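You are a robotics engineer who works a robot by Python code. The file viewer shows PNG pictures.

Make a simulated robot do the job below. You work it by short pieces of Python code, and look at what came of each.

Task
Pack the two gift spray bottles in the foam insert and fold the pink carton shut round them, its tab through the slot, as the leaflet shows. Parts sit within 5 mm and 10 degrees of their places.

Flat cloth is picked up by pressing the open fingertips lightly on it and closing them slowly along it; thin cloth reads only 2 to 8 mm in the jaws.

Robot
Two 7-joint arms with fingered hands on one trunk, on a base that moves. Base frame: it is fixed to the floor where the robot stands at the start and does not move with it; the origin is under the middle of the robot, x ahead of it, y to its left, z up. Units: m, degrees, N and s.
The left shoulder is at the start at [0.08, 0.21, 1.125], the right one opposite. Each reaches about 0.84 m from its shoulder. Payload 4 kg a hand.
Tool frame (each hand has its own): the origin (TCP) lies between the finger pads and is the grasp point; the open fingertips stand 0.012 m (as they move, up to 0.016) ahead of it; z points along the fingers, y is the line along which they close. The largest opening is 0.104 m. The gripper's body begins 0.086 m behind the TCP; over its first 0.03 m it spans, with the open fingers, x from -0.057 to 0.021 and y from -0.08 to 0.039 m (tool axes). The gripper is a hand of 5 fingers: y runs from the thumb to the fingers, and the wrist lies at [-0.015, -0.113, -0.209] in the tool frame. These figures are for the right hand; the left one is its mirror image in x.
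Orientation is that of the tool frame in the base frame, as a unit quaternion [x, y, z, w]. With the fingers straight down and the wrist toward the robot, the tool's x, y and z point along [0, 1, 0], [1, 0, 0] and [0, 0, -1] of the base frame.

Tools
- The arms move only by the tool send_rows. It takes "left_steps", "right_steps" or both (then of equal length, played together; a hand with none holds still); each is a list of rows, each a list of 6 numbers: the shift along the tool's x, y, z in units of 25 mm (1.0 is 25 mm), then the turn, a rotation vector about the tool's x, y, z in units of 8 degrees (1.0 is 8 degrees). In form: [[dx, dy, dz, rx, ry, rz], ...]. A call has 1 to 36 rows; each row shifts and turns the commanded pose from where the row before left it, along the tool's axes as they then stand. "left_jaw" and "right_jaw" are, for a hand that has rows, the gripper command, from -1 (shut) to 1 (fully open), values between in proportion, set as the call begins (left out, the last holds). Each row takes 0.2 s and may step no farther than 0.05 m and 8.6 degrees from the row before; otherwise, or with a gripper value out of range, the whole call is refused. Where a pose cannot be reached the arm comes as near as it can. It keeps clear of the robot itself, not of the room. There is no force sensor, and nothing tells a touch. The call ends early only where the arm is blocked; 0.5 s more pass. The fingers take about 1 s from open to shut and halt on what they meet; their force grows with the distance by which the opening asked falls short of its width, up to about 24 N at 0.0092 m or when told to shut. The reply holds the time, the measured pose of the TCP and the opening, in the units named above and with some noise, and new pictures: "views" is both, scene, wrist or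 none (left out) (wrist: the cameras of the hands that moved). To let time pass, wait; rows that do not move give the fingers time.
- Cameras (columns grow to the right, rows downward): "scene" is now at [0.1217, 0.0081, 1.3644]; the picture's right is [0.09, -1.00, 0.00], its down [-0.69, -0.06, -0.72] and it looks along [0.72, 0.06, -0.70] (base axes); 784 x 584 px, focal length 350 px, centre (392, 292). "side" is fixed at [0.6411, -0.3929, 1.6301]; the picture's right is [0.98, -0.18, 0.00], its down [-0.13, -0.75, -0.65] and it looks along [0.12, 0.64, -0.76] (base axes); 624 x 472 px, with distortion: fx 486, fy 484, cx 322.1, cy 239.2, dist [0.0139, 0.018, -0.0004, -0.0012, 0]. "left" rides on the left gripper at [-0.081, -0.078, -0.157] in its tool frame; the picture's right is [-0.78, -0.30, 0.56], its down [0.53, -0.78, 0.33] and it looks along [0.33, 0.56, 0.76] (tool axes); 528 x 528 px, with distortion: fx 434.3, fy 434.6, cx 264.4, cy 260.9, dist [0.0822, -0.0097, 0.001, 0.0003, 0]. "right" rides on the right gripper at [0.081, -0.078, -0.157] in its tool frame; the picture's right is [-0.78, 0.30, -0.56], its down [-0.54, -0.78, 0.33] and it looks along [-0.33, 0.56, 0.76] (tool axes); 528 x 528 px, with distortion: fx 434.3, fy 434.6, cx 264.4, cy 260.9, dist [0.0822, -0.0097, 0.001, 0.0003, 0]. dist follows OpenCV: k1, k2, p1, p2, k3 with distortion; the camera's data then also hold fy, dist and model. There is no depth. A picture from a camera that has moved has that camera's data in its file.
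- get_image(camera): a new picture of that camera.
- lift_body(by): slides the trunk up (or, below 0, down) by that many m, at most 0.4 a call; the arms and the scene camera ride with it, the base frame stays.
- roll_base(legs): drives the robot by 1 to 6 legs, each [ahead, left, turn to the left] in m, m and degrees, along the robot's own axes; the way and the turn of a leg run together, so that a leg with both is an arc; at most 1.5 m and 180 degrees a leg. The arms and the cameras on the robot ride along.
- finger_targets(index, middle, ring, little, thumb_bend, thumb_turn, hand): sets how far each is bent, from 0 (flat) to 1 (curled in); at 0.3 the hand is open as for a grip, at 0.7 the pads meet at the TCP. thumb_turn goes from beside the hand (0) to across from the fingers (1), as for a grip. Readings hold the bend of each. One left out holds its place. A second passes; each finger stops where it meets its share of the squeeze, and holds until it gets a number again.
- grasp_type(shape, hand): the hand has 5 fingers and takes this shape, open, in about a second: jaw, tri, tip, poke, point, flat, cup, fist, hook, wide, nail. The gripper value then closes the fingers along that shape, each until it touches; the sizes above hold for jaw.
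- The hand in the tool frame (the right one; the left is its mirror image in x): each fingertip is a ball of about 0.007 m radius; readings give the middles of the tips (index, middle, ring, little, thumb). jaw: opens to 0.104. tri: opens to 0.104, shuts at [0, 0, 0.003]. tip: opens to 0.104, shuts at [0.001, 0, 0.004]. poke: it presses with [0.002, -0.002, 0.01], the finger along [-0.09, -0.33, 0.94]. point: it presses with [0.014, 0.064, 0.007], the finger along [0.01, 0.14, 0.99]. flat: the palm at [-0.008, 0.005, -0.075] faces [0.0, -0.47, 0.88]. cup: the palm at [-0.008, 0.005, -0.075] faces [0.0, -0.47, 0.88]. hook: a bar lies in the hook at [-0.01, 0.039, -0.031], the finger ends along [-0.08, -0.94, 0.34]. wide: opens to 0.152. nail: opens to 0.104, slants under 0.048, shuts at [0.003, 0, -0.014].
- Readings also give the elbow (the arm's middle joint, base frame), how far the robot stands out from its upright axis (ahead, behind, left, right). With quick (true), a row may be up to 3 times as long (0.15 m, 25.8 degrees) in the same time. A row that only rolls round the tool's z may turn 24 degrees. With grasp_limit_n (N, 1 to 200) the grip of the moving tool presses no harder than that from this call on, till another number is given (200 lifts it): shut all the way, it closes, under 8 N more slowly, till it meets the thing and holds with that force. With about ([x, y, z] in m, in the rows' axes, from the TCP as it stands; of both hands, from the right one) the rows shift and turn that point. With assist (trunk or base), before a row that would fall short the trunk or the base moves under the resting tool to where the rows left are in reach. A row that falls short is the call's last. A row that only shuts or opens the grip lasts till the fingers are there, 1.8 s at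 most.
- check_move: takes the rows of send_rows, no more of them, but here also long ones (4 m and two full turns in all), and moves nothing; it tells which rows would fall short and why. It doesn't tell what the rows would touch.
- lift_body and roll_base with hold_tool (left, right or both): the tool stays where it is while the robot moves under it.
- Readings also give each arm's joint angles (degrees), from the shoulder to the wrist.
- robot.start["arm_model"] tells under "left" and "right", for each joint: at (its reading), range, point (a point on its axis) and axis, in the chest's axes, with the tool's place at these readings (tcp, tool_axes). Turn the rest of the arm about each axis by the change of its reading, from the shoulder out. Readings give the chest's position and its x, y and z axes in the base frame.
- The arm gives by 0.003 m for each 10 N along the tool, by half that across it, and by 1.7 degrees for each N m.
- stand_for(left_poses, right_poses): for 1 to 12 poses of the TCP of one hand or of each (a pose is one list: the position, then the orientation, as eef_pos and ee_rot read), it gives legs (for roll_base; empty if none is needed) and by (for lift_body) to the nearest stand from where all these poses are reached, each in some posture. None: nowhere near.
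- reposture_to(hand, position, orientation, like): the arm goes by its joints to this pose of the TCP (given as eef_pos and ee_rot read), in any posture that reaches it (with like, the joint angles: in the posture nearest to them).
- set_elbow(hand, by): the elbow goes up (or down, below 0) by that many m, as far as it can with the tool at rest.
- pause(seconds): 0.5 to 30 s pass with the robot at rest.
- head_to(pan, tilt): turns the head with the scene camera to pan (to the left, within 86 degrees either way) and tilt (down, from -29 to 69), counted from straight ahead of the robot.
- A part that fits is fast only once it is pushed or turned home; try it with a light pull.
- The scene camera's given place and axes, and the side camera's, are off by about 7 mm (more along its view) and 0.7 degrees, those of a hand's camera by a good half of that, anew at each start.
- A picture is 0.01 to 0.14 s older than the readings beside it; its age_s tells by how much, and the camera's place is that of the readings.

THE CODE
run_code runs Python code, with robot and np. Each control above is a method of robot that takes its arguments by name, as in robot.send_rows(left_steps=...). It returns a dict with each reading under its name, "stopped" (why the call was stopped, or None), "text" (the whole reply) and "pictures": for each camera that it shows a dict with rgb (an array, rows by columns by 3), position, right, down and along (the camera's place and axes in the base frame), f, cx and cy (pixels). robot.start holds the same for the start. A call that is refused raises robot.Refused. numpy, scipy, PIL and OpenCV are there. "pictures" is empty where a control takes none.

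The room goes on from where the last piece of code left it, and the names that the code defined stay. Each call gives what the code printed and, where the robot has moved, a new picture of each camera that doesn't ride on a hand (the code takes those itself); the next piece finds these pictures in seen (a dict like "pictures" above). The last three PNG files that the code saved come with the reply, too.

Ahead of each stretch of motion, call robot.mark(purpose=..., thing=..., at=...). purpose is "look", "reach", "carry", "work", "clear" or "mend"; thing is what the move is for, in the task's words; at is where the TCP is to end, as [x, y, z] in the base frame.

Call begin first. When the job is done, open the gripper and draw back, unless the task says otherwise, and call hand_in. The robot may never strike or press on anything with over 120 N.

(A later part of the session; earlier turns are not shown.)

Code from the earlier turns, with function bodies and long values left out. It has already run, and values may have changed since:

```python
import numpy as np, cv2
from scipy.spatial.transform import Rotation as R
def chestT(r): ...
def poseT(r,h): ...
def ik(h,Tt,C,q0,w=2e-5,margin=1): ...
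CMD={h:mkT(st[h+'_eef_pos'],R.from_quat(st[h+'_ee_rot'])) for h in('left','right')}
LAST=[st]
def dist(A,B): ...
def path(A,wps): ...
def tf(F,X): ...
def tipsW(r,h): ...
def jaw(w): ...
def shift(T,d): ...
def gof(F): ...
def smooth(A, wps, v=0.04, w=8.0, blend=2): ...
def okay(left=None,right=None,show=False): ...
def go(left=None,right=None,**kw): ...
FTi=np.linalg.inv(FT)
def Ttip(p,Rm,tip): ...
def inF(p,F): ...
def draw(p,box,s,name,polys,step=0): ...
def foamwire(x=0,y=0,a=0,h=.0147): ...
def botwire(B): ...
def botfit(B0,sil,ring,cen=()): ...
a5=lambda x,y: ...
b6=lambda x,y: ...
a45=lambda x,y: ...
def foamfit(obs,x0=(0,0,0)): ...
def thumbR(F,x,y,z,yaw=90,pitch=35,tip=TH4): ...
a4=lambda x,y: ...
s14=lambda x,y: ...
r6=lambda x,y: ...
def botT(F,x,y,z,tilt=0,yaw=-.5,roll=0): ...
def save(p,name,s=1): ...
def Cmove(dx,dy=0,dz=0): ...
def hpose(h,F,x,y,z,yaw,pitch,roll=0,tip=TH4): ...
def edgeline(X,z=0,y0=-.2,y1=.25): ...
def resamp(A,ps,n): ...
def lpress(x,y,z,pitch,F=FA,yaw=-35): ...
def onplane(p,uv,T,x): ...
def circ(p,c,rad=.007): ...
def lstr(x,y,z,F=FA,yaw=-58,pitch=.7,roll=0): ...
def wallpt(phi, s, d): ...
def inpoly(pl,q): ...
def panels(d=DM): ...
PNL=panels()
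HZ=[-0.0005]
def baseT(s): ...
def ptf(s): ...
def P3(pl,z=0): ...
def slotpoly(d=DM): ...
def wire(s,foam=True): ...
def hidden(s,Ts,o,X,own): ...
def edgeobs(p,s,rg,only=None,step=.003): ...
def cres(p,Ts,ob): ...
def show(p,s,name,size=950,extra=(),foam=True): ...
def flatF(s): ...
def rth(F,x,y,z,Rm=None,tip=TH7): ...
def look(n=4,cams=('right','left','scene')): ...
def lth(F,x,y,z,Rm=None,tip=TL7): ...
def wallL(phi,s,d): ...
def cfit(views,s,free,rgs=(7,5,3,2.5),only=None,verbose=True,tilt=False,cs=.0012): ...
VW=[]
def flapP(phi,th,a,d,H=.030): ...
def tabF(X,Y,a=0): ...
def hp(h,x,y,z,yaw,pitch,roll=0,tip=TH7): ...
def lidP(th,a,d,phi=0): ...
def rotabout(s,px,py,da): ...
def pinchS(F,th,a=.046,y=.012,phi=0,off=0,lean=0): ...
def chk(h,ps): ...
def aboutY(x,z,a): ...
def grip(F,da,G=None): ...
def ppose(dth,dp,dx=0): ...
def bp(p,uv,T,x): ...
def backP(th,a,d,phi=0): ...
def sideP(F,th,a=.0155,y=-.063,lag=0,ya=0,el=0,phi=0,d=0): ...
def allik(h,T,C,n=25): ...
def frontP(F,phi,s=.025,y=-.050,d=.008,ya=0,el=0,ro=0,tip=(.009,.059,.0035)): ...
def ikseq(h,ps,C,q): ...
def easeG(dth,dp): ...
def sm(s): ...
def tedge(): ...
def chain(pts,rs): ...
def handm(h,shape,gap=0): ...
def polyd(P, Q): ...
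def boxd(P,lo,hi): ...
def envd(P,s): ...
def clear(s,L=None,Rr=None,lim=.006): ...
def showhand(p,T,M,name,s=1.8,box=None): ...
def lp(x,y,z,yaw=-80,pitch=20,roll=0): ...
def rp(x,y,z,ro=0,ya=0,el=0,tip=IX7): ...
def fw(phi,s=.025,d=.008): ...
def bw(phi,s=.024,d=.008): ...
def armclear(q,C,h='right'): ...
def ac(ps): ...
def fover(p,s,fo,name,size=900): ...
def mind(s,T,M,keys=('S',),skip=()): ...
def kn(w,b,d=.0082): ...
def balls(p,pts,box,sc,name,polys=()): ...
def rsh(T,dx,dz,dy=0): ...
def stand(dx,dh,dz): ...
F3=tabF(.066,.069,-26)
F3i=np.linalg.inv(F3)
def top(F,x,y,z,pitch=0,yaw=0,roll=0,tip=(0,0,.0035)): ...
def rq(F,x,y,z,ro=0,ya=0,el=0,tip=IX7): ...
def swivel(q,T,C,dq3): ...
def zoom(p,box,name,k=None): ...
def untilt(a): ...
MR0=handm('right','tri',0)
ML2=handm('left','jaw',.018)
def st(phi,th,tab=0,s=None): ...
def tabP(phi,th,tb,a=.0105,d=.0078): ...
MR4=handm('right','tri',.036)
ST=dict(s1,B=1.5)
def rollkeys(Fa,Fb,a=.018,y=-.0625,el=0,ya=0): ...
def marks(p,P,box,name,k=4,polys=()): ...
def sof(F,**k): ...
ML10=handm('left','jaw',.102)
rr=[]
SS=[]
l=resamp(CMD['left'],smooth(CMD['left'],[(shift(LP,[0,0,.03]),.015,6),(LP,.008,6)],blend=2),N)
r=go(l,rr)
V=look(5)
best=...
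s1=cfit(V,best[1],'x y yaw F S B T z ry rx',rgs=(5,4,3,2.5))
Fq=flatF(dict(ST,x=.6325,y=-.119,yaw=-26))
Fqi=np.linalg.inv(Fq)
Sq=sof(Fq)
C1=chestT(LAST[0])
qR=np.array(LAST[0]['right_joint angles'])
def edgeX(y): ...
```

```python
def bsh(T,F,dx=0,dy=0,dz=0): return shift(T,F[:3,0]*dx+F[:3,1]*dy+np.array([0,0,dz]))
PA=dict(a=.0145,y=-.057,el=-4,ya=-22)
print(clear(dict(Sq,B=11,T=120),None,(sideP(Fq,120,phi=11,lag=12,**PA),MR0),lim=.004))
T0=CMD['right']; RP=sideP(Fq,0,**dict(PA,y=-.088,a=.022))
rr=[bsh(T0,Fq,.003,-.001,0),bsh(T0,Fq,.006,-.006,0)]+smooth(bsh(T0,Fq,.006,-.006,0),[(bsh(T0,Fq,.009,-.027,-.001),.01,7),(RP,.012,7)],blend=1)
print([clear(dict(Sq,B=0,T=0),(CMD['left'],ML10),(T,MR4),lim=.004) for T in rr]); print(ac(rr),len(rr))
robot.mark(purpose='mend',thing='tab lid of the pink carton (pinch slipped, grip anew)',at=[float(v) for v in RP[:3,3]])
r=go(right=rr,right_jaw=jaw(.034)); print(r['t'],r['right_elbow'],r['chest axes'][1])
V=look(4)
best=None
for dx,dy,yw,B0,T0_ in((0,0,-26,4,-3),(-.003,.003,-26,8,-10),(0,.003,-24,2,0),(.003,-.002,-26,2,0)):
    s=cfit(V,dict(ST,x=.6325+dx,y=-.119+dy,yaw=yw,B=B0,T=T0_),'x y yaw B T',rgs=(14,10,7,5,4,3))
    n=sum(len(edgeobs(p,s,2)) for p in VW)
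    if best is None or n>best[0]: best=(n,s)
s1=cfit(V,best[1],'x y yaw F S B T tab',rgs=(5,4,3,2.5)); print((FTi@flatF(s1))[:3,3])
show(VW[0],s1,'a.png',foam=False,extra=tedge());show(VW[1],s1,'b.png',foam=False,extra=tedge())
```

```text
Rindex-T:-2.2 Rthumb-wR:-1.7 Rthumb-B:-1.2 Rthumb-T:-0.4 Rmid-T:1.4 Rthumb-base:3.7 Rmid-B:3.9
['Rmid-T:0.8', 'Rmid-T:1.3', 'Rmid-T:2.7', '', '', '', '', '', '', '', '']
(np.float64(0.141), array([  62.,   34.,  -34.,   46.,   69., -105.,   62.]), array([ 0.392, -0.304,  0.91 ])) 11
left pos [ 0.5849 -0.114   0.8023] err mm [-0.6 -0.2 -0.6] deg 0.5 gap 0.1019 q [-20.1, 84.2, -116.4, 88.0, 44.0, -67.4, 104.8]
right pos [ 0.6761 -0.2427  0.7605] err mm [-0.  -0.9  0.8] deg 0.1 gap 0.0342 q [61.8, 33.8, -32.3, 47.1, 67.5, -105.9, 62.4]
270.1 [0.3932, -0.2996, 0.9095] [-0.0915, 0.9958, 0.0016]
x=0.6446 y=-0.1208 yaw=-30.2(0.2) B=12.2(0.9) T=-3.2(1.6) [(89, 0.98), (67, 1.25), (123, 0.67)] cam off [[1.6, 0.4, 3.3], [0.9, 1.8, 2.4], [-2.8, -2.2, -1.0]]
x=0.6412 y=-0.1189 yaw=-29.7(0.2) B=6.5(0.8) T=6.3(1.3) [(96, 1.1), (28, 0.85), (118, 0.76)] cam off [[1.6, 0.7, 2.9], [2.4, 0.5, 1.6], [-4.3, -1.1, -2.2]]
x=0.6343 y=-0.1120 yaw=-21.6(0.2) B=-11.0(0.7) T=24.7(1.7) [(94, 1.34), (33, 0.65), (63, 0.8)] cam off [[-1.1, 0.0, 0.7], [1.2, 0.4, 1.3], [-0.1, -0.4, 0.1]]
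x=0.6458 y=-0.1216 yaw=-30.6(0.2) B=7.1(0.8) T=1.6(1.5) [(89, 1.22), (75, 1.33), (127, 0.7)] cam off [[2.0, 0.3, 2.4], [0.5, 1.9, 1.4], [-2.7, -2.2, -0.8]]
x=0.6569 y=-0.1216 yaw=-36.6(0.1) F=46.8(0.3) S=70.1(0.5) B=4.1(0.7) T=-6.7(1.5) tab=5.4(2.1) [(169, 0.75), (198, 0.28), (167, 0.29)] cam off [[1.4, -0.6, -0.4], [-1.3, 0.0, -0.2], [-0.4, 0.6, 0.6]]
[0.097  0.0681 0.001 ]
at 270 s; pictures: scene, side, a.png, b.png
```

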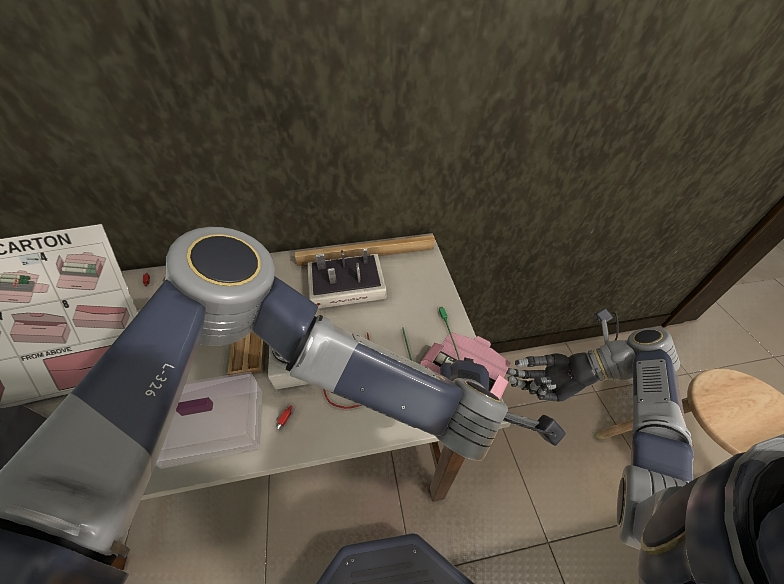

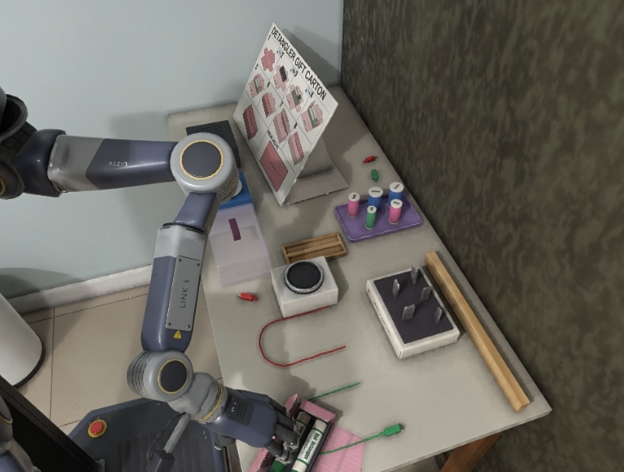

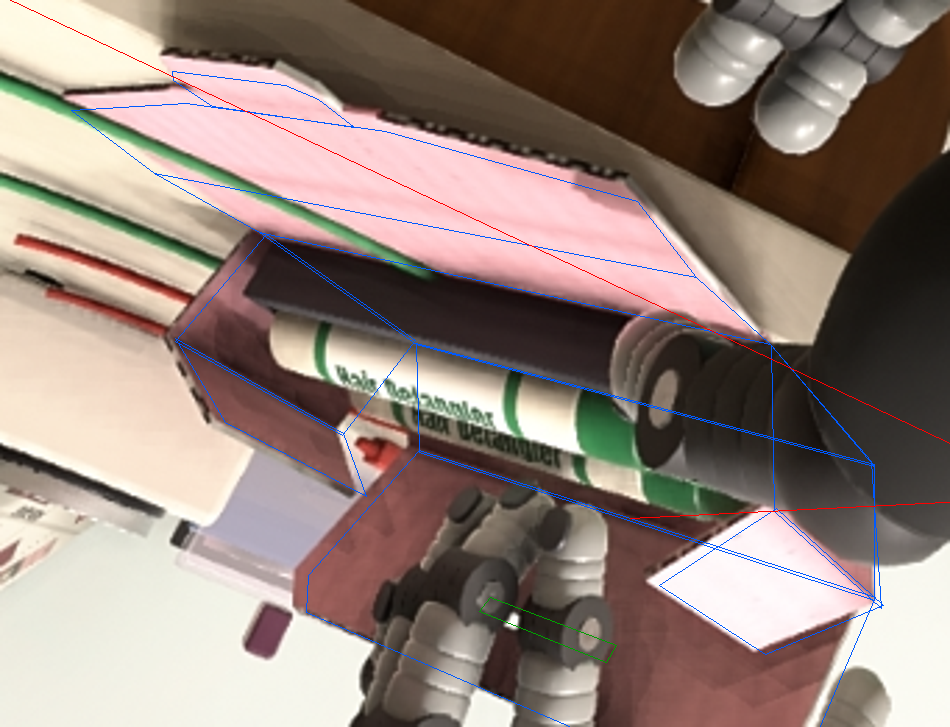

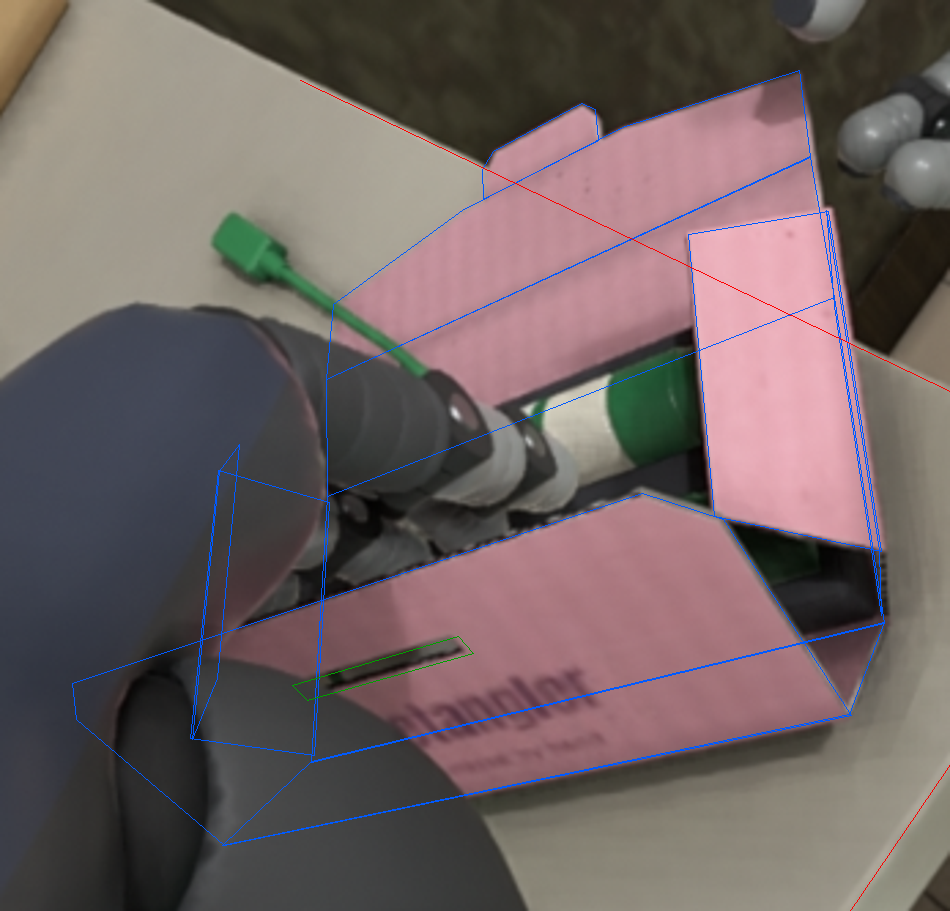

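```python
V=look(5)
for B0,T0_ in((2,0),(0,-8),(4,-14),(-3,0)):
    s=cfit(V,dict(s1,B=B0,T=T0_,tab=0),'x y yaw F S B T z rx ry wL dL wR dR',rgs=(7,5,4,3,2.5))
    if B0==2: s2=s; VA=list(VW)
show(VA[0],s2,'a.png',foam=False,extra=tedge());show(VA[1],s2,'b.png',foam=True,extra=tedge())
print(clear(s2,(poseT(r,'left'),ML10),(poseT(r,'right'),MR4),lim=.012))
F6=flatF(s2); F6i=np.linalg.inv(F6)
for h in('left','right'): print(h,(tf(F6i,tipsW(r,h))*1000).round(1).tolist())
```

```text
x=0.6587 y=-0.1216 yaw=-36.7(0.1) F=46.9(0.4) S=69.9(0.5) B=0.0(0.7) T=-0.1(1.0) z=0.7607 rx=-0.3(0.1) ry=-0.2(0.2) wL=79.0(0.8) dL=71.8(0.9) wR=67.7(0.3) dR=70.3(0.7) [(232, 0.41), (207, 0.44), (164, 0.26)] cam off [[-0.9, 0.3, -0.2], [0.4, -0.3, -0.5], [0.5, -0.0, 0.6]]
x=0.6587 y=-0.1216 yaw=-36.7(0.1) F=47.0(0.4) S=69.7(0.5) B=-0.0(0.7) T=-0.2(1.0) z=0.7607 rx=-0.4(0.1) ry=-0.2(0.2) wL=79.1(0.8) dL=71.7(0.9) wR=67.5(0.3) dR=70.4(0.7) [(234, 0.38), (206, 0.42), (164, 0.25)] cam off [[-0.9, 0.3, -0.2], [0.4, -0.3, -0.5], [0.4, -0.0, 0.6]]
x=0.6587 y=-0.1216 yaw=-36.7(0.1) F=47.0(0.4) S=69.7(0.5) B=0.0(0.7) T=-0.3(1.0) z=0.7607 rx=-0.4(0.1) ry=-0.2(0.2) wL=79.1(0.8) dL=71.7(0.9) wR=67.5(0.3) dR=70.4(0.7) [(233, 0.41), (206, 0.42), (164, 0.25)] cam off [[-0.9, 0.3, -0.2], [0.4, -0.3, -0.5], [0.4, -0.0, 0.7]]
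x=0.6587 y=-0.1216 yaw=-36.7(0.1) F=46.8(0.4) S=69.9(0.5) B=0.0(0.7) T=-0.2(1.0) z=0.7607 rx=-0.3(0.1) ry=-0.2(0.2) wL=79.2(0.8) dL=71.6(0.9) wR=67.6(0.3) dR=70.4(0.7) [(233, 0.39), (206, 0.41), (164, 0.27)] cam off [[-1.0, 0.3, -0.2], [0.4, -0.2, -0.5], [0.5, -0.1, 0.6]]
Lring-S:4.2 Lmid-botF:5.3 Lindex-botF:7.0 Lring-botF:9.1 Lmid-S:10.6
left [[-7.3, -24.9, 38.8], [-12.0, -9.9, 38.1], [-16.5, 6.5, 41.1], [-24.9, 20.4, 60.0], [-118.6, -56.3, 40.1]]
right [[91.3, -77.6, -24.2], [75.9, -86.5, -23.7], [95.4, -147.6, 3.2], [89.4, -158.7, 4.2], [85.4, -85.8, 24.7]]
at 270 s; pictures: a.png, b.png
```

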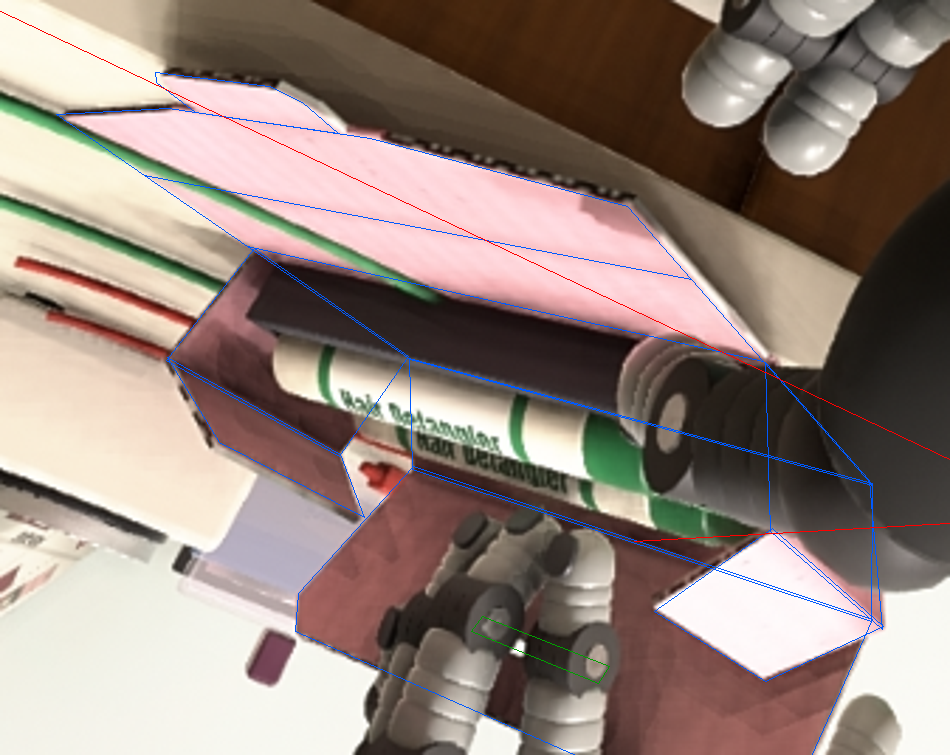

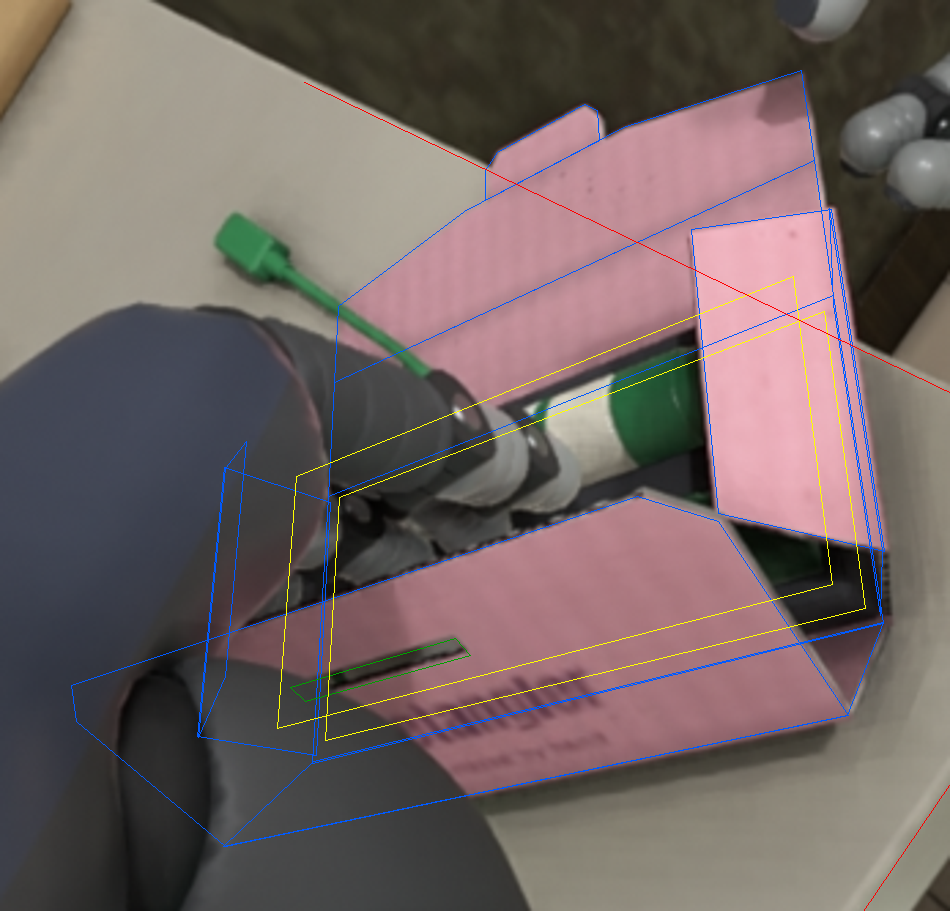

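```python
ST=dict(s2,z=.7604,rx=0,ry=0,B=0,T=0,tab=0,wR=68.5,wL=76,dL=74); F6=flatF(ST); F6i=np.linalg.inv(F6); print((FTi@F6)[:3,3])
C1=chestT(LAST[0]); qR=np.array(LAST[0]['right_joint angles']); qL=np.array(LAST[0]['left_joint angles'])
for ya in(-12,-18,-24):
  for a,y in((.0140,-.058),(.0150,-.055)):
    P_=dict(a=a,y=y,el=-4,ya=ya); T0=sideP(F6,0,**P_); ix=tf(F6i@T0,[.0095,.0075,.0035])[0]
    pp=path(CMD['right'],[(T,.02,8) for T in (T0,sideP(F6,30,phi=6,lag=10,**P_),sideP(F6,75,phi=8,lag=10,**P_),sideP(F6,120,phi=10,lag=13,**P_),sideP(F6,100,phi=25,lag=5,**P_))])
    Q,w=ikseq('right',pp,C1,qR)
    print(ya,a,y,'margin %.1f'%((edgeX(ix[1])-ix[0])*975),'err %.1f'%w,'q4min',Q[:,3].min().round(0),'q6',Q[:,5].min().round(0),Q[-3].round(0),'clr %.3f'%min(armclear(q,C1) for q in Q),chk('right',pp)[:22],'|',[x for x in clear(dict(ST,B=10,T=120),None,(sideP(F6,120,phi=10,lag=13,**P_),MR0),lim=.003).split() if '-T:' not in x])
keysL=[top(F6,.0,-.005,.06),top(F6,.055,0,.10),top(F6,.066,0,.05),top(F6,.05,0,.03),top(F6,.03,0,.09),top(F6,.008,.012,.02,-7),top(F6,.0,.012,.026,0)]
pl=path(CMD['left'],[(T,.02,8) for T in keysL]); Q,w=ikseq('left',pl,C1,qL); print(w,Q[::4].round(0),chk('left',pl))
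RS=rq(F6,-.015,-.05,.042,90,0,12,tip=(0,-.058,.003)); q,e,a=ik('right',RS,C1,qR); print(q.round(0),e,armclear(q,C1))
print({k:v['range'] for k,v in robot.start['arm_model']['left'].items() if isinstance(v,dict) and 'range' in v} if isinstance(robot.start['arm_model']['left'],dict) else '', robot.start['arm_model']['left'].keys())
```

```text
[0.0988 0.0679 0.001 ]
-12 0.014 -0.058 margin 5.4 err 0.0 q4min 54.0 q6 -103.0 [ 81.  -3. -27.  59. 115. -86. -90.] clr 0.141 every row is in reach | ['Rthumb-B:-3.4']
-12 0.015 -0.055 margin 5.1 err 0.0 q4min 54.0 q6 -102.0 [ 81.  -3. -28.  59. 115. -85. -90.] clr 0.141 every row is in reach | ['Rthumb-B:-2.9', 'Rthumb-wR:1.3']
-18 0.014 -0.058 margin 5.9 err 0.0 q4min 54.0 q6 -102.0 [ 84.  -8. -26.  65. 110. -82. -90.] clr 0.141 every row is in reach | ['Rthumb-B:-2.4', 'Rthumb-wR:1.0']
-18 0.015 -0.055 margin 5.6 err 0.0 q4min 54.0 q6 -102.0 [ 83.  -9. -26.  66. 110. -82. -90.] clr 0.141 every row is in reach | ['Rthumb-B:-1.8', 'Rthumb-wR:-1.0']
-24 0.014 -0.058 margin 6.5 err 0.0 q4min 51.0 q6 -103.0 [ 86. -13. -25.  72. 106. -79. -91.] clr 0.141 every row is in reach | ['Rthumb-B:-1.5', 'Rthumb-wR:-1.4']
-24 0.015 -0.055 margin 6.2 err 0.0 q4min 51.0 q6 -103.0 [ 85. -14. -25.  72. 106. -78. -91.] clr 0.141 every row is in reach | ['Rthumb-wR:-3.6', 'Rthumb-B:-0.7', 'Rthumb-foam:2.6', 'Rthumb-base:2.8']
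0.003668229198838541 [[ -18.   85. -117.   86.   45.  -62.   98.]
 [ -15.   90. -116.   76.   58.  -45.   71.]
 [ -19.   89. -114.   64.   66.  -43.   58.]
 [ -20.   83. -117.   61.   60.  -39.   63.]
 [ -15.   91. -114.   73.   62.  -45.   65.]
 [ -16.   84. -117.   67.   66.  -43.   59.]] every row is in reach
[ 76. -21. -18.  94.  80. -67. -20.] 9.446854171440478e-06 0.17591748453231684
{} dict_keys(['at', 'range', 'point', 'axis', 'slides', 'tcp', 'tool_axes'])
at 270 s; pictures: scene, side
```

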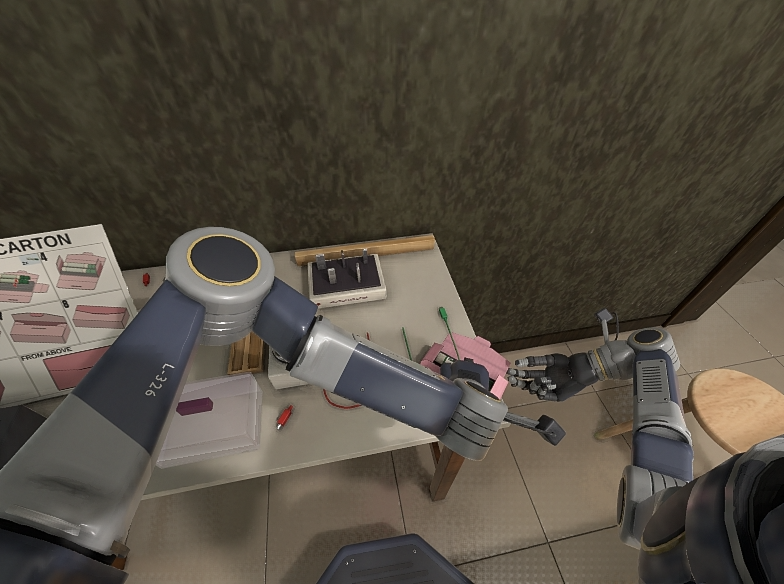

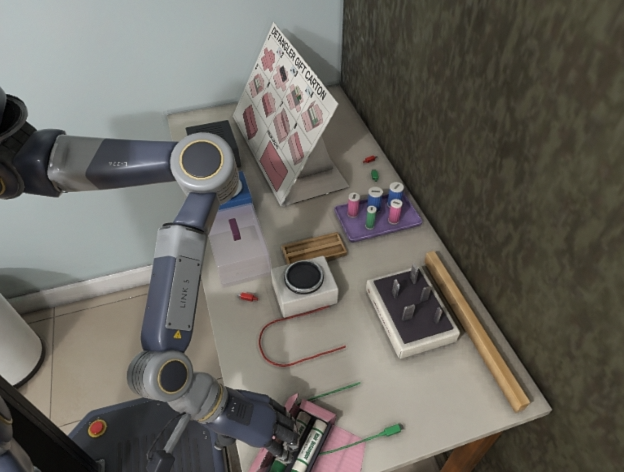

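```python
PA=dict(a=.0142,y=-.057,el=-4,ya=-20)
TP=sideP(F6,0,phi=0,**PA)
TL0=CMD['left']; LH=top(F6,.040,0,.092,0)
l=smooth(TL0,[(bsh(TL0,F6,.018,.004,.010),.012,6),(top(F6,-.022,-.012,.088,0,9),.018,6),(LH,.022,6)],blend=1)
rr=resamp(CMD['right'],smooth(CMD['right'],[(bsh(TP,F6,.004,-.014,0),.010,5),(TP,.006,5)],blend=1),len(l))
for a,b in zip(l,rr): print(clear(dict(ST,F=55),(a,ML10),(b,MR4),lim=.008))
print(ac(rr),len(l))
robot.mark(purpose='reach',thing='tab lid of the pink carton',at=[float(v) for v in TP[:3,3]])
r=go(l,rr); print(r['t'],r['right_elbow'],r['chest axes'][1])
V=look(4)
s1=cfit(V,dict(ST,F=54),'x y yaw F S B T wR dR',rgs=(10,7,5,4,3,2.5))
Fq=flatF(s1); Fqi=np.linalg.inv(Fq); print((tf(Fqi,tipsW(r,'right'))*1000).round(1).tolist())
show(VW[0],s1,'a.png',foam=False);show(VW[1],s1,'b.png',foam=True)
```

```text
Lring-S:3.8







(np.float64(0.175), array([ 64.,  24., -30.,  60.,  66., -99.,  73.]), array([ 0.361, -0.264,  0.885])) 8
left pos [ 0.6914 -0.1465  0.8565] err mm [ 0.6 -1.   0.6] deg 0.3 gap 0.1019 q [-15.9, 89.9, -111.8, 70.1, 63.2, -46.1, 61.7]
right pos [ 0.6911 -0.2196  0.7593] err mm [ 0.2  1.2 -0.4] deg 0.6 gap 0.0342 q [65.7, 24.2, -32.2, 59.9, 67.4, -98.5, 73.3]
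272.2 [0.357, -0.2668, 0.8855] [-0.0916, 0.9958, 0.0017]
x=0.6567 y=-0.1214 yaw=-36.6(0.1) F=53.3(0.5) S=63.9(0.8) B=2.4(0.5) T=-3.3(0.9) wR=70.7(0.3) dR=67.2(0.7) [(225, 0.36), (114, 0.25), (280, 0.25)] cam off [[-1.3, 0.6, -0.3], [0.9, -1.0, 0.7], [0.5, 0.4, -0.0]]
[[92.8, -50.4, -25.4], [75.9, -55.9, -24.8], [82.2, -119.9, 1.9], [73.9, -129.4, 2.9], [85.5, -57.4, 23.5]]
at 272 s; pictures: scene, side, a.png, b.png
```

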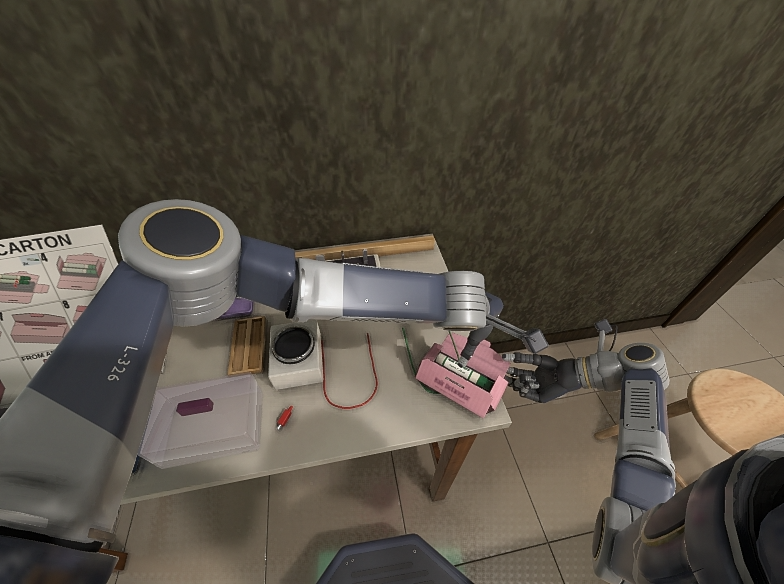

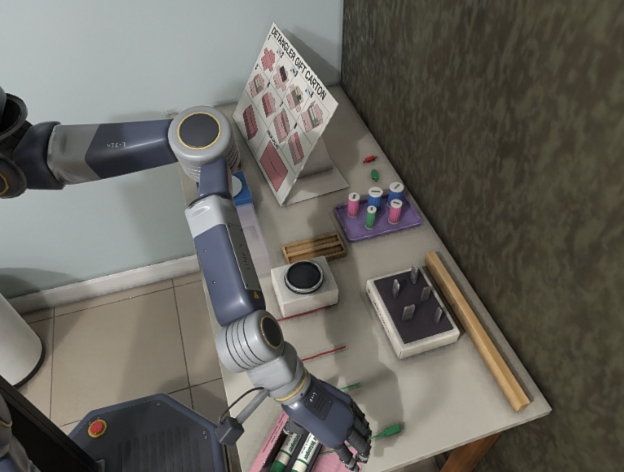

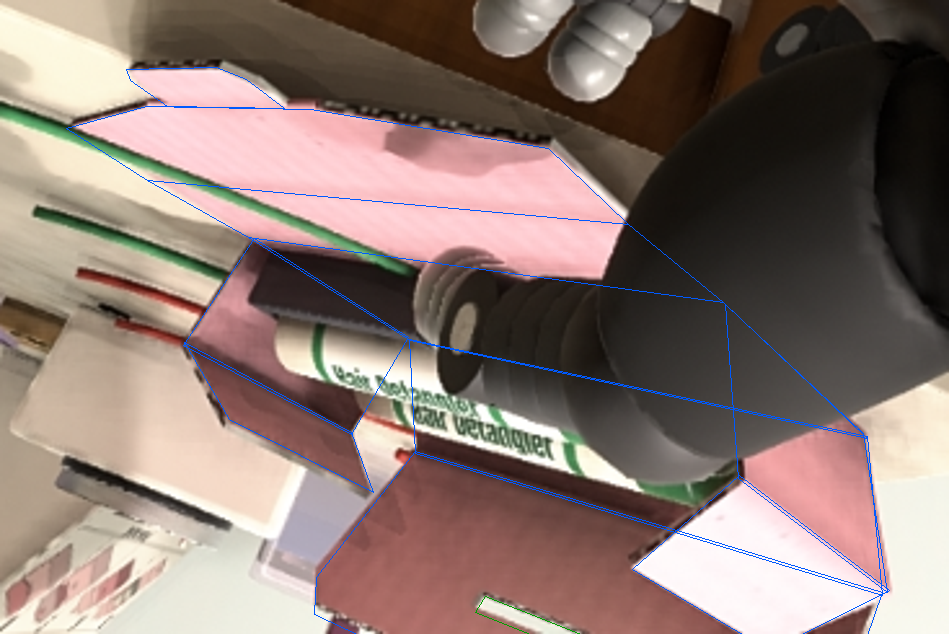

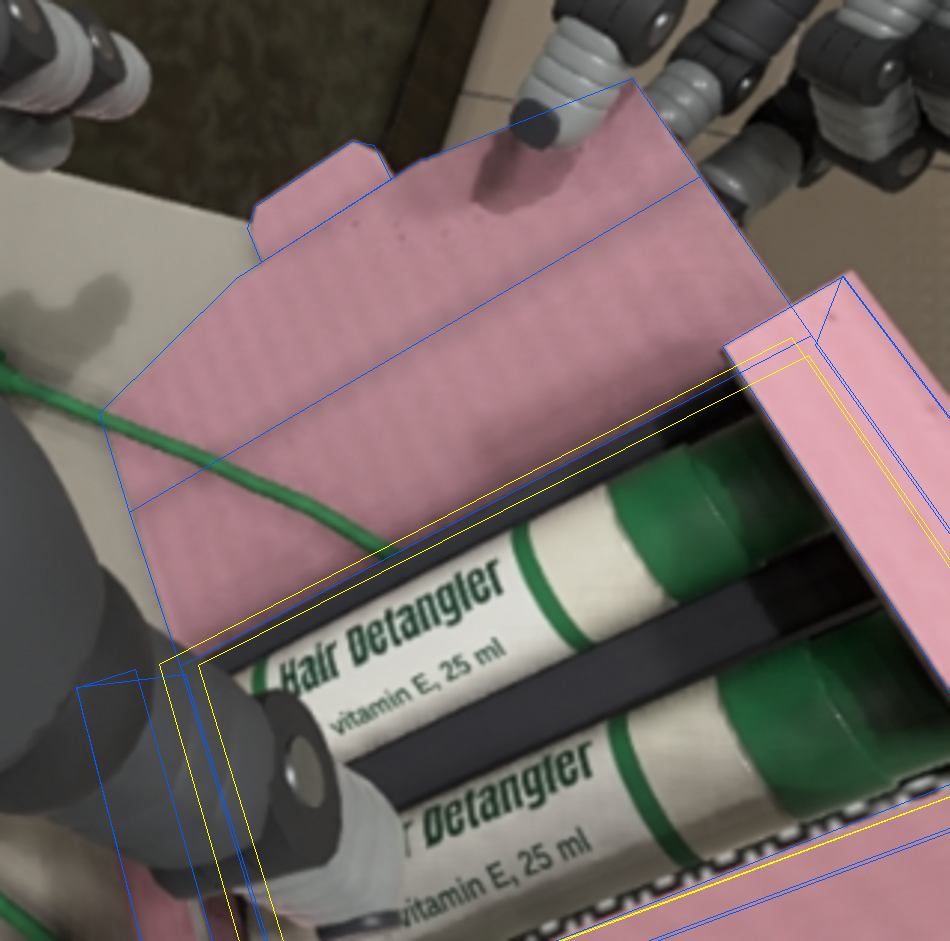

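```python
ST=dict(s1,B=0,T=0,wR=69); F6=flatF(dict(ST,x=.6573,y=-.1215)); F6i=np.linalg.inv(F6)
PA=dict(a=.0143,y=-.0565,el=-4,ya=-20)
TP=sideP(F6,0,phi=.5,**PA); print(dist(TP,CMD['right']))
robot.mark(purpose='work',thing='tab lid of the pink carton (crease it)',at=[float(v) for v in sideP(F6,120,phi=10,lag=12,**PA)[:3,3]])
r=go(right=[TP]*4,right_jaw=-1,grasp_limit_n=200); print(np.round(np.array(r['right_fingertips'])*1000,1).tolist())
def RT(th,phi=None,lag=None,F=None):
    return sideP(F6 if F is None else F,th,phi=(.5+8*min(1,th/16)) if phi is None else phi,lag=(10*min(1,th/18)) if lag is None else lag,**PA)
rr=[RT(t) for t in np.r_[np.linspace(0,18,7)[1:],np.linspace(18,45,14)[1:]]]
r=go(right=rr); print(r['t'],np.round(np.array(r['right_fingertips'])*1000,1).tolist())
V=look(3)
s1=cfit(V,dict(ST,B=9,T=45),'x y yaw B T',rgs=(10,7,5,4,3,2.5))
Fq=flatF(s1); Fqi=np.linalg.inv(Fq); print((tf(np.linalg.inv(ptf(s1)['T']),tipsW(r,'right'))*1000).round(1).tolist())
show(VW[0],s1,'a.png',foam=False);show(VW[1],s1,'b.png',foam=False)
```

```text
(np.float64(0.00108259977211214), np.float64(0.5089190027839794))
left pos [ 0.6912 -0.1461  0.8563] err mm [ 0.4 -0.6  0.4] deg 0.1 gap 0.1019 q [-15.9, 89.9, -111.8, 70.3, 62.9, -46.1, 62.0]
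right pos [ 0.6903 -0.2198  0.7589] err mm [ 0.2  0.5 -1.2] deg 0.4 gap 0.0045 q [66.1, 23.8, -32.2, 60.7, 66.9, -98.4, 73.1]
[[8.9, 5.5, 4.0], [-9.0, 8.5, 3.0], [-25.2, -7.0, -55.9], [-36.3, -8.4, -61.9], [0.2, -12.1, 2.6]]
left pos [ 0.6911 -0.146   0.8564] err mm [ 0.3 -0.5  0.5] deg 0.1 gap 0.1019 q [-16.0, 89.9, -111.8, 70.1, 63.0, -46.1, 61.9]
right pos [ 0.6856 -0.2159  0.7793] err mm [0.8 0.5 1.8] deg 0.3 gap 0.0 q [76.6, -3.5, -26.7, 90.8, 58.0, -74.5, 20.4]
277.8 [[9.7, 3.8, 3.9], [-7.6, 1.6, 3.4], [-25.0, -4.1, -66.1], [-36.9, -5.5, -71.1], [1.0, -8.0, 2.9]]
x=0.6512 y=-0.1213 yaw=-34.3(0.1) B=12.6(0.5) T=37.9(0.8) [(91, 0.39), (106, 0.33), (296, 0.31)] cam off [[-0.2, 0.1, -0.3], [0.6, -0.6, 0.6], [-0.3, 0.5, 0.6]]
[[95.5, -51.8, -4.9], [79.3, -57.9, -6.1], [84.5, -129.4, -1.3], [74.9, -138.1, -2.0], [85.5, -55.9, 5.0]]
at 278 s; pictures: scene, side, a.png, b.png
```

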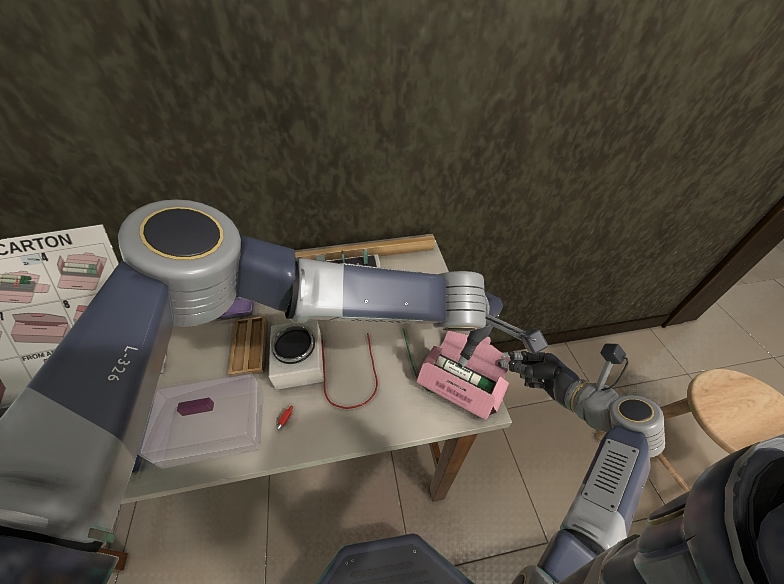

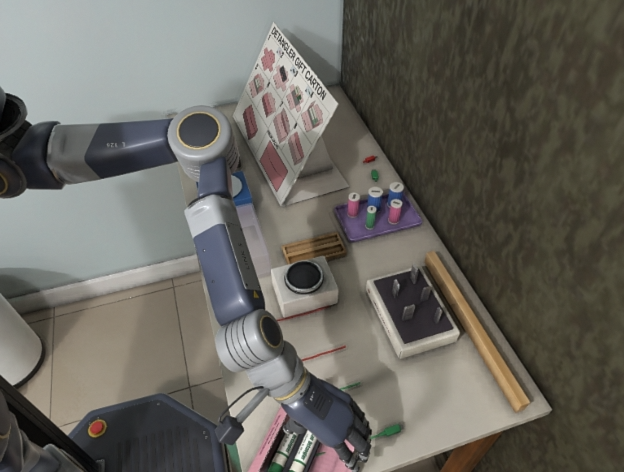

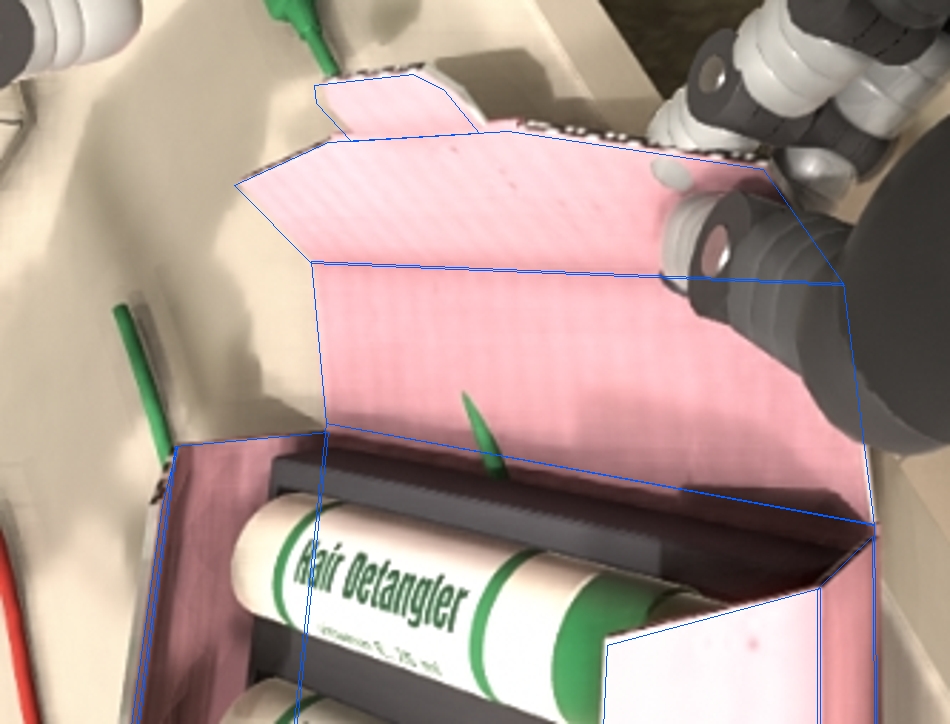

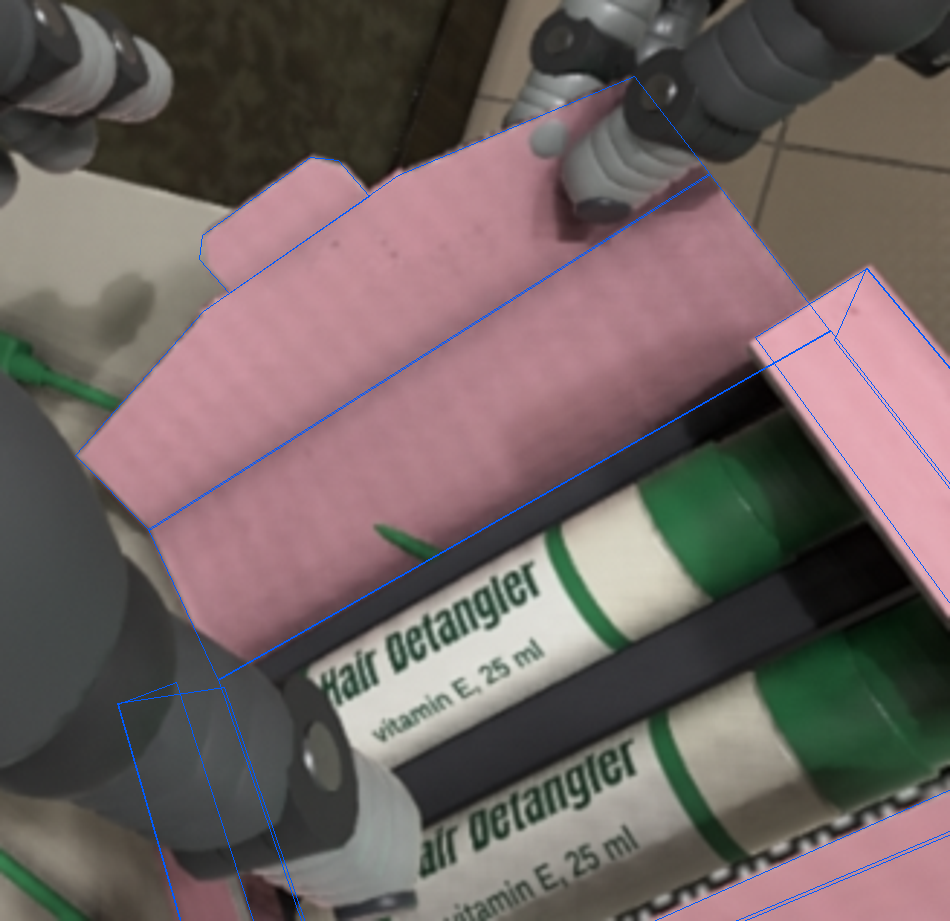

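```python
def dotpos(p,s,uv):
    Tm=ptf(s)['T']; return uv
N=21; rr=[RT(45+(85-45)*i/N,phi=8.5-1.5*i/N,lag=10+4*i/N) for i in range(1,N+1)]
print(ac(rr))
r=go(right=rr); print(r['t'],np.round(np.array(r['right_fingertips'])*1000,1).tolist(),r['right_elbow'])
V=look(2)
s1=cfit(V,dict(s1,B=11,T=80),'x y yaw B T',rgs=(10,7,5,4,3,2.5))
print((tf(np.linalg.inv(ptf(s1)['T']),tipsW(r,'right'))*1000).round(1).tolist())
show(VW[0],s1,'a.png',foam=False);show(VW[1],s1,'b.png',foam=False)
```

```text
(np.float64(0.163), array([ 81., -14., -23.,  86.,  84., -67., -40.]), array([ 0.284, -0.081,  0.881]))
left pos [ 0.6911 -0.1466  0.8565] err mm [ 0.3 -1.1  0.6] deg 0.1 gap 0.1019 q [-16.1, 90.0, -111.7, 70.1, 63.2, -46.2, 61.8]
right pos [ 0.6747 -0.2102  0.7809] err mm [-2.3  0.4  1.3] deg 0.4 gap 0.0 q [82.5, -15.0, -22.9, 86.6, 82.9, -68.1, -39.8]
282.7 [[7.8, 3.3, 4.1], [-9.5, 2.8, 3.6], [-25.0, -4.1, -66.1], [-36.9, -5.5, -71.1], [-0.9, -7.6, 2.1]] [0.2879, -0.0763, 0.8814]
x=0.6440 y=-0.1258 yaw=-28.3(0.1) B=4.2(0.4) T=98.1(0.4) [(156, 0.38), (128, 0.5), (299, 0.26)] cam off [[-0.9, 0.9, -1.1], [0.7, -1.5, 1.5], [0.3, 0.7, 0.9]]
[[94.2, -53.4, -5.4], [78.3, -60.3, -4.9], [89.7, -130.0, 7.7], [80.5, -139.0, 9.4], [86.5, -57.7, 5.6]]
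at 283 s; pictures: scene, side, a.png, b.png
```

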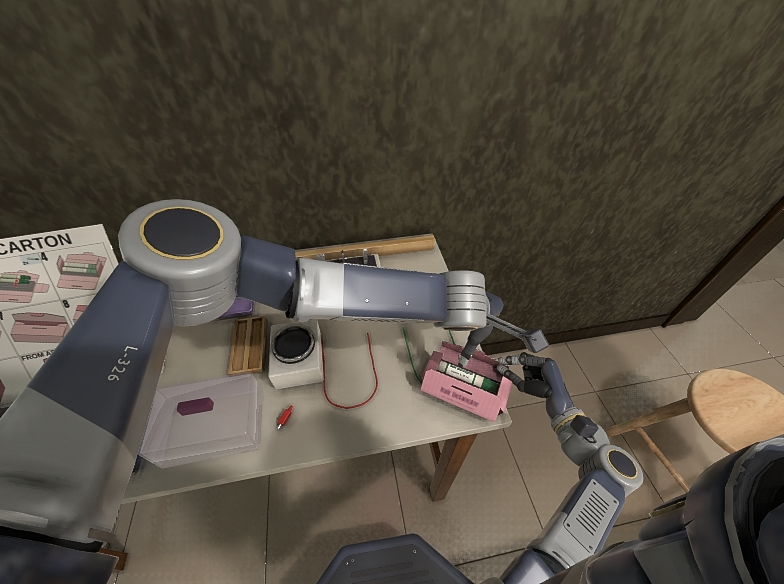

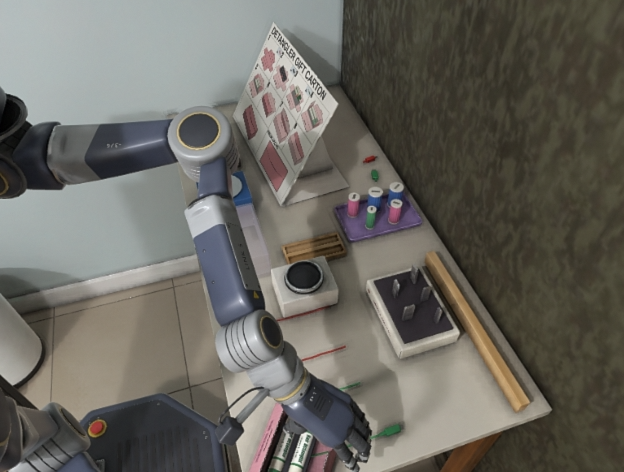

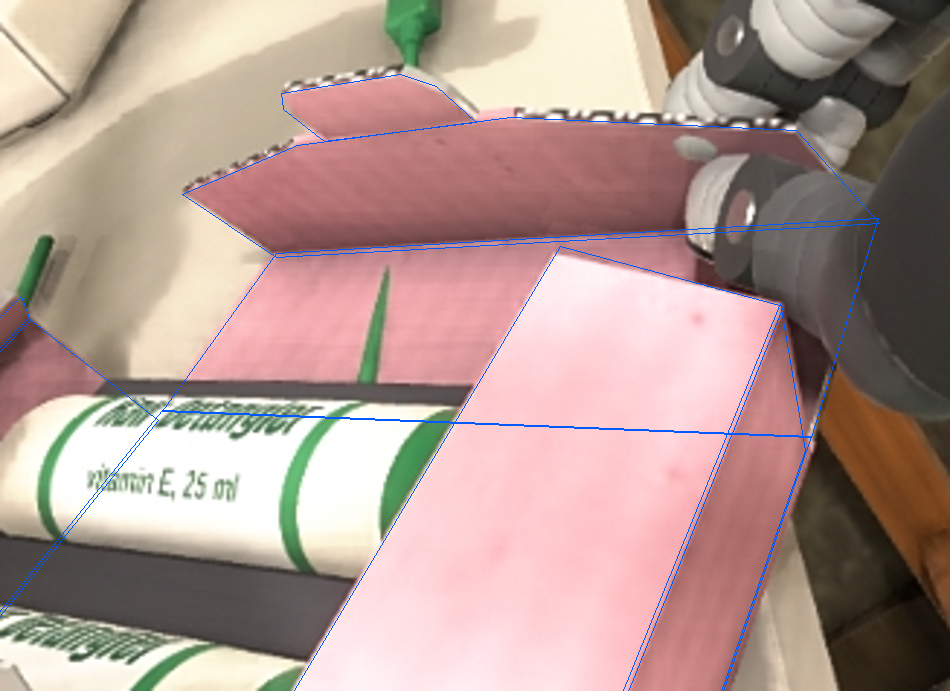

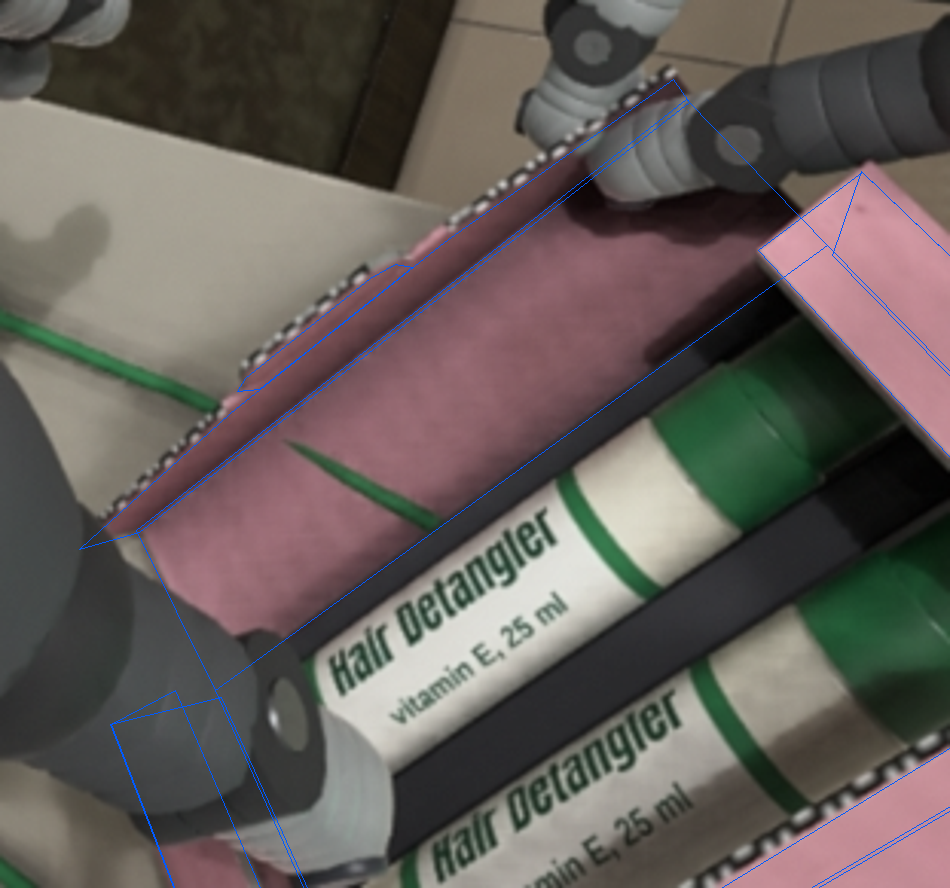

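```python
def about(s,k,ang):
    Ts=ptf(s); par,o,a,_=PNL[k]; o3=tf(Ts[par],[o[0],o[1],HZ[0]])[0]; ax=Ts[par][:3,:3]@np.array([a[0],a[1],0.])
    Rm=R.from_rotvec(ax*np.radians(ang)).as_matrix(); H=np.eye(4); H[:3,:3]=Rm; H[:3,3]=o3-Rm@o3; return H
ST=dict(s1); F6=flatF(ST); F6i=np.linalg.inv(F6); print((FTi@F6)[:3,3])
N=14; rr=[shift(about(ST,'T',25*i/N)@CMD['right'],[0,0,.001*i/N]) for i in range(1,N+1)]
SE=dict(ST,B=6,T=121)
print(clear(SE,None,(rr[-1],MR0),lim=.005),ac(rr))
TH18=(0,-.0165,.0032)
x,z=tabP(6,121,0); print(x,z)
LT=top(F6,x+.006,0,z+.013,0,tip=TH18)
l=resamp(CMD['left'],smooth(CMD['left'],[(shift(LT,[0,0,.02]),.01,5),(LT,.006,5)],blend=1),N)
for i,(a,b) in enumerate(zip(l,rr)): print(clear(dict(SE,T=98+23*(i+1)/N),(a,ML2),None,lim=.008),'|',[x for x in clear(SE,(a,ML2),(b,MR0),lim=.008).split() if x[0]=='L' and '-R' in x])
print(okay(l,rr))
```

```text
[0.0837 0.0658 0.001 ]
Rthumb-wR:-5.0 Rthumb-T:-3.7 Rthumb-B:1.7 Rthumb-foam:2.1 Rindex-T:3.0 Rmid-T:3.2 Rthumb-base:4.3 Rthumb-dR:4.5 (np.float64(0.152), array([ 86., -12., -26.,  71., 104., -78., -75.]), array([ 0.295, -0.091,  0.877]))
0.048075466812675716 0.044582560836574754
 | []
 | []
 | []
 | []
 | []
 | []
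 | []
 | []
 | []
 | []
 | []
 | []
 | []
 | []
True
at 283 s; pictures: scene, side
```

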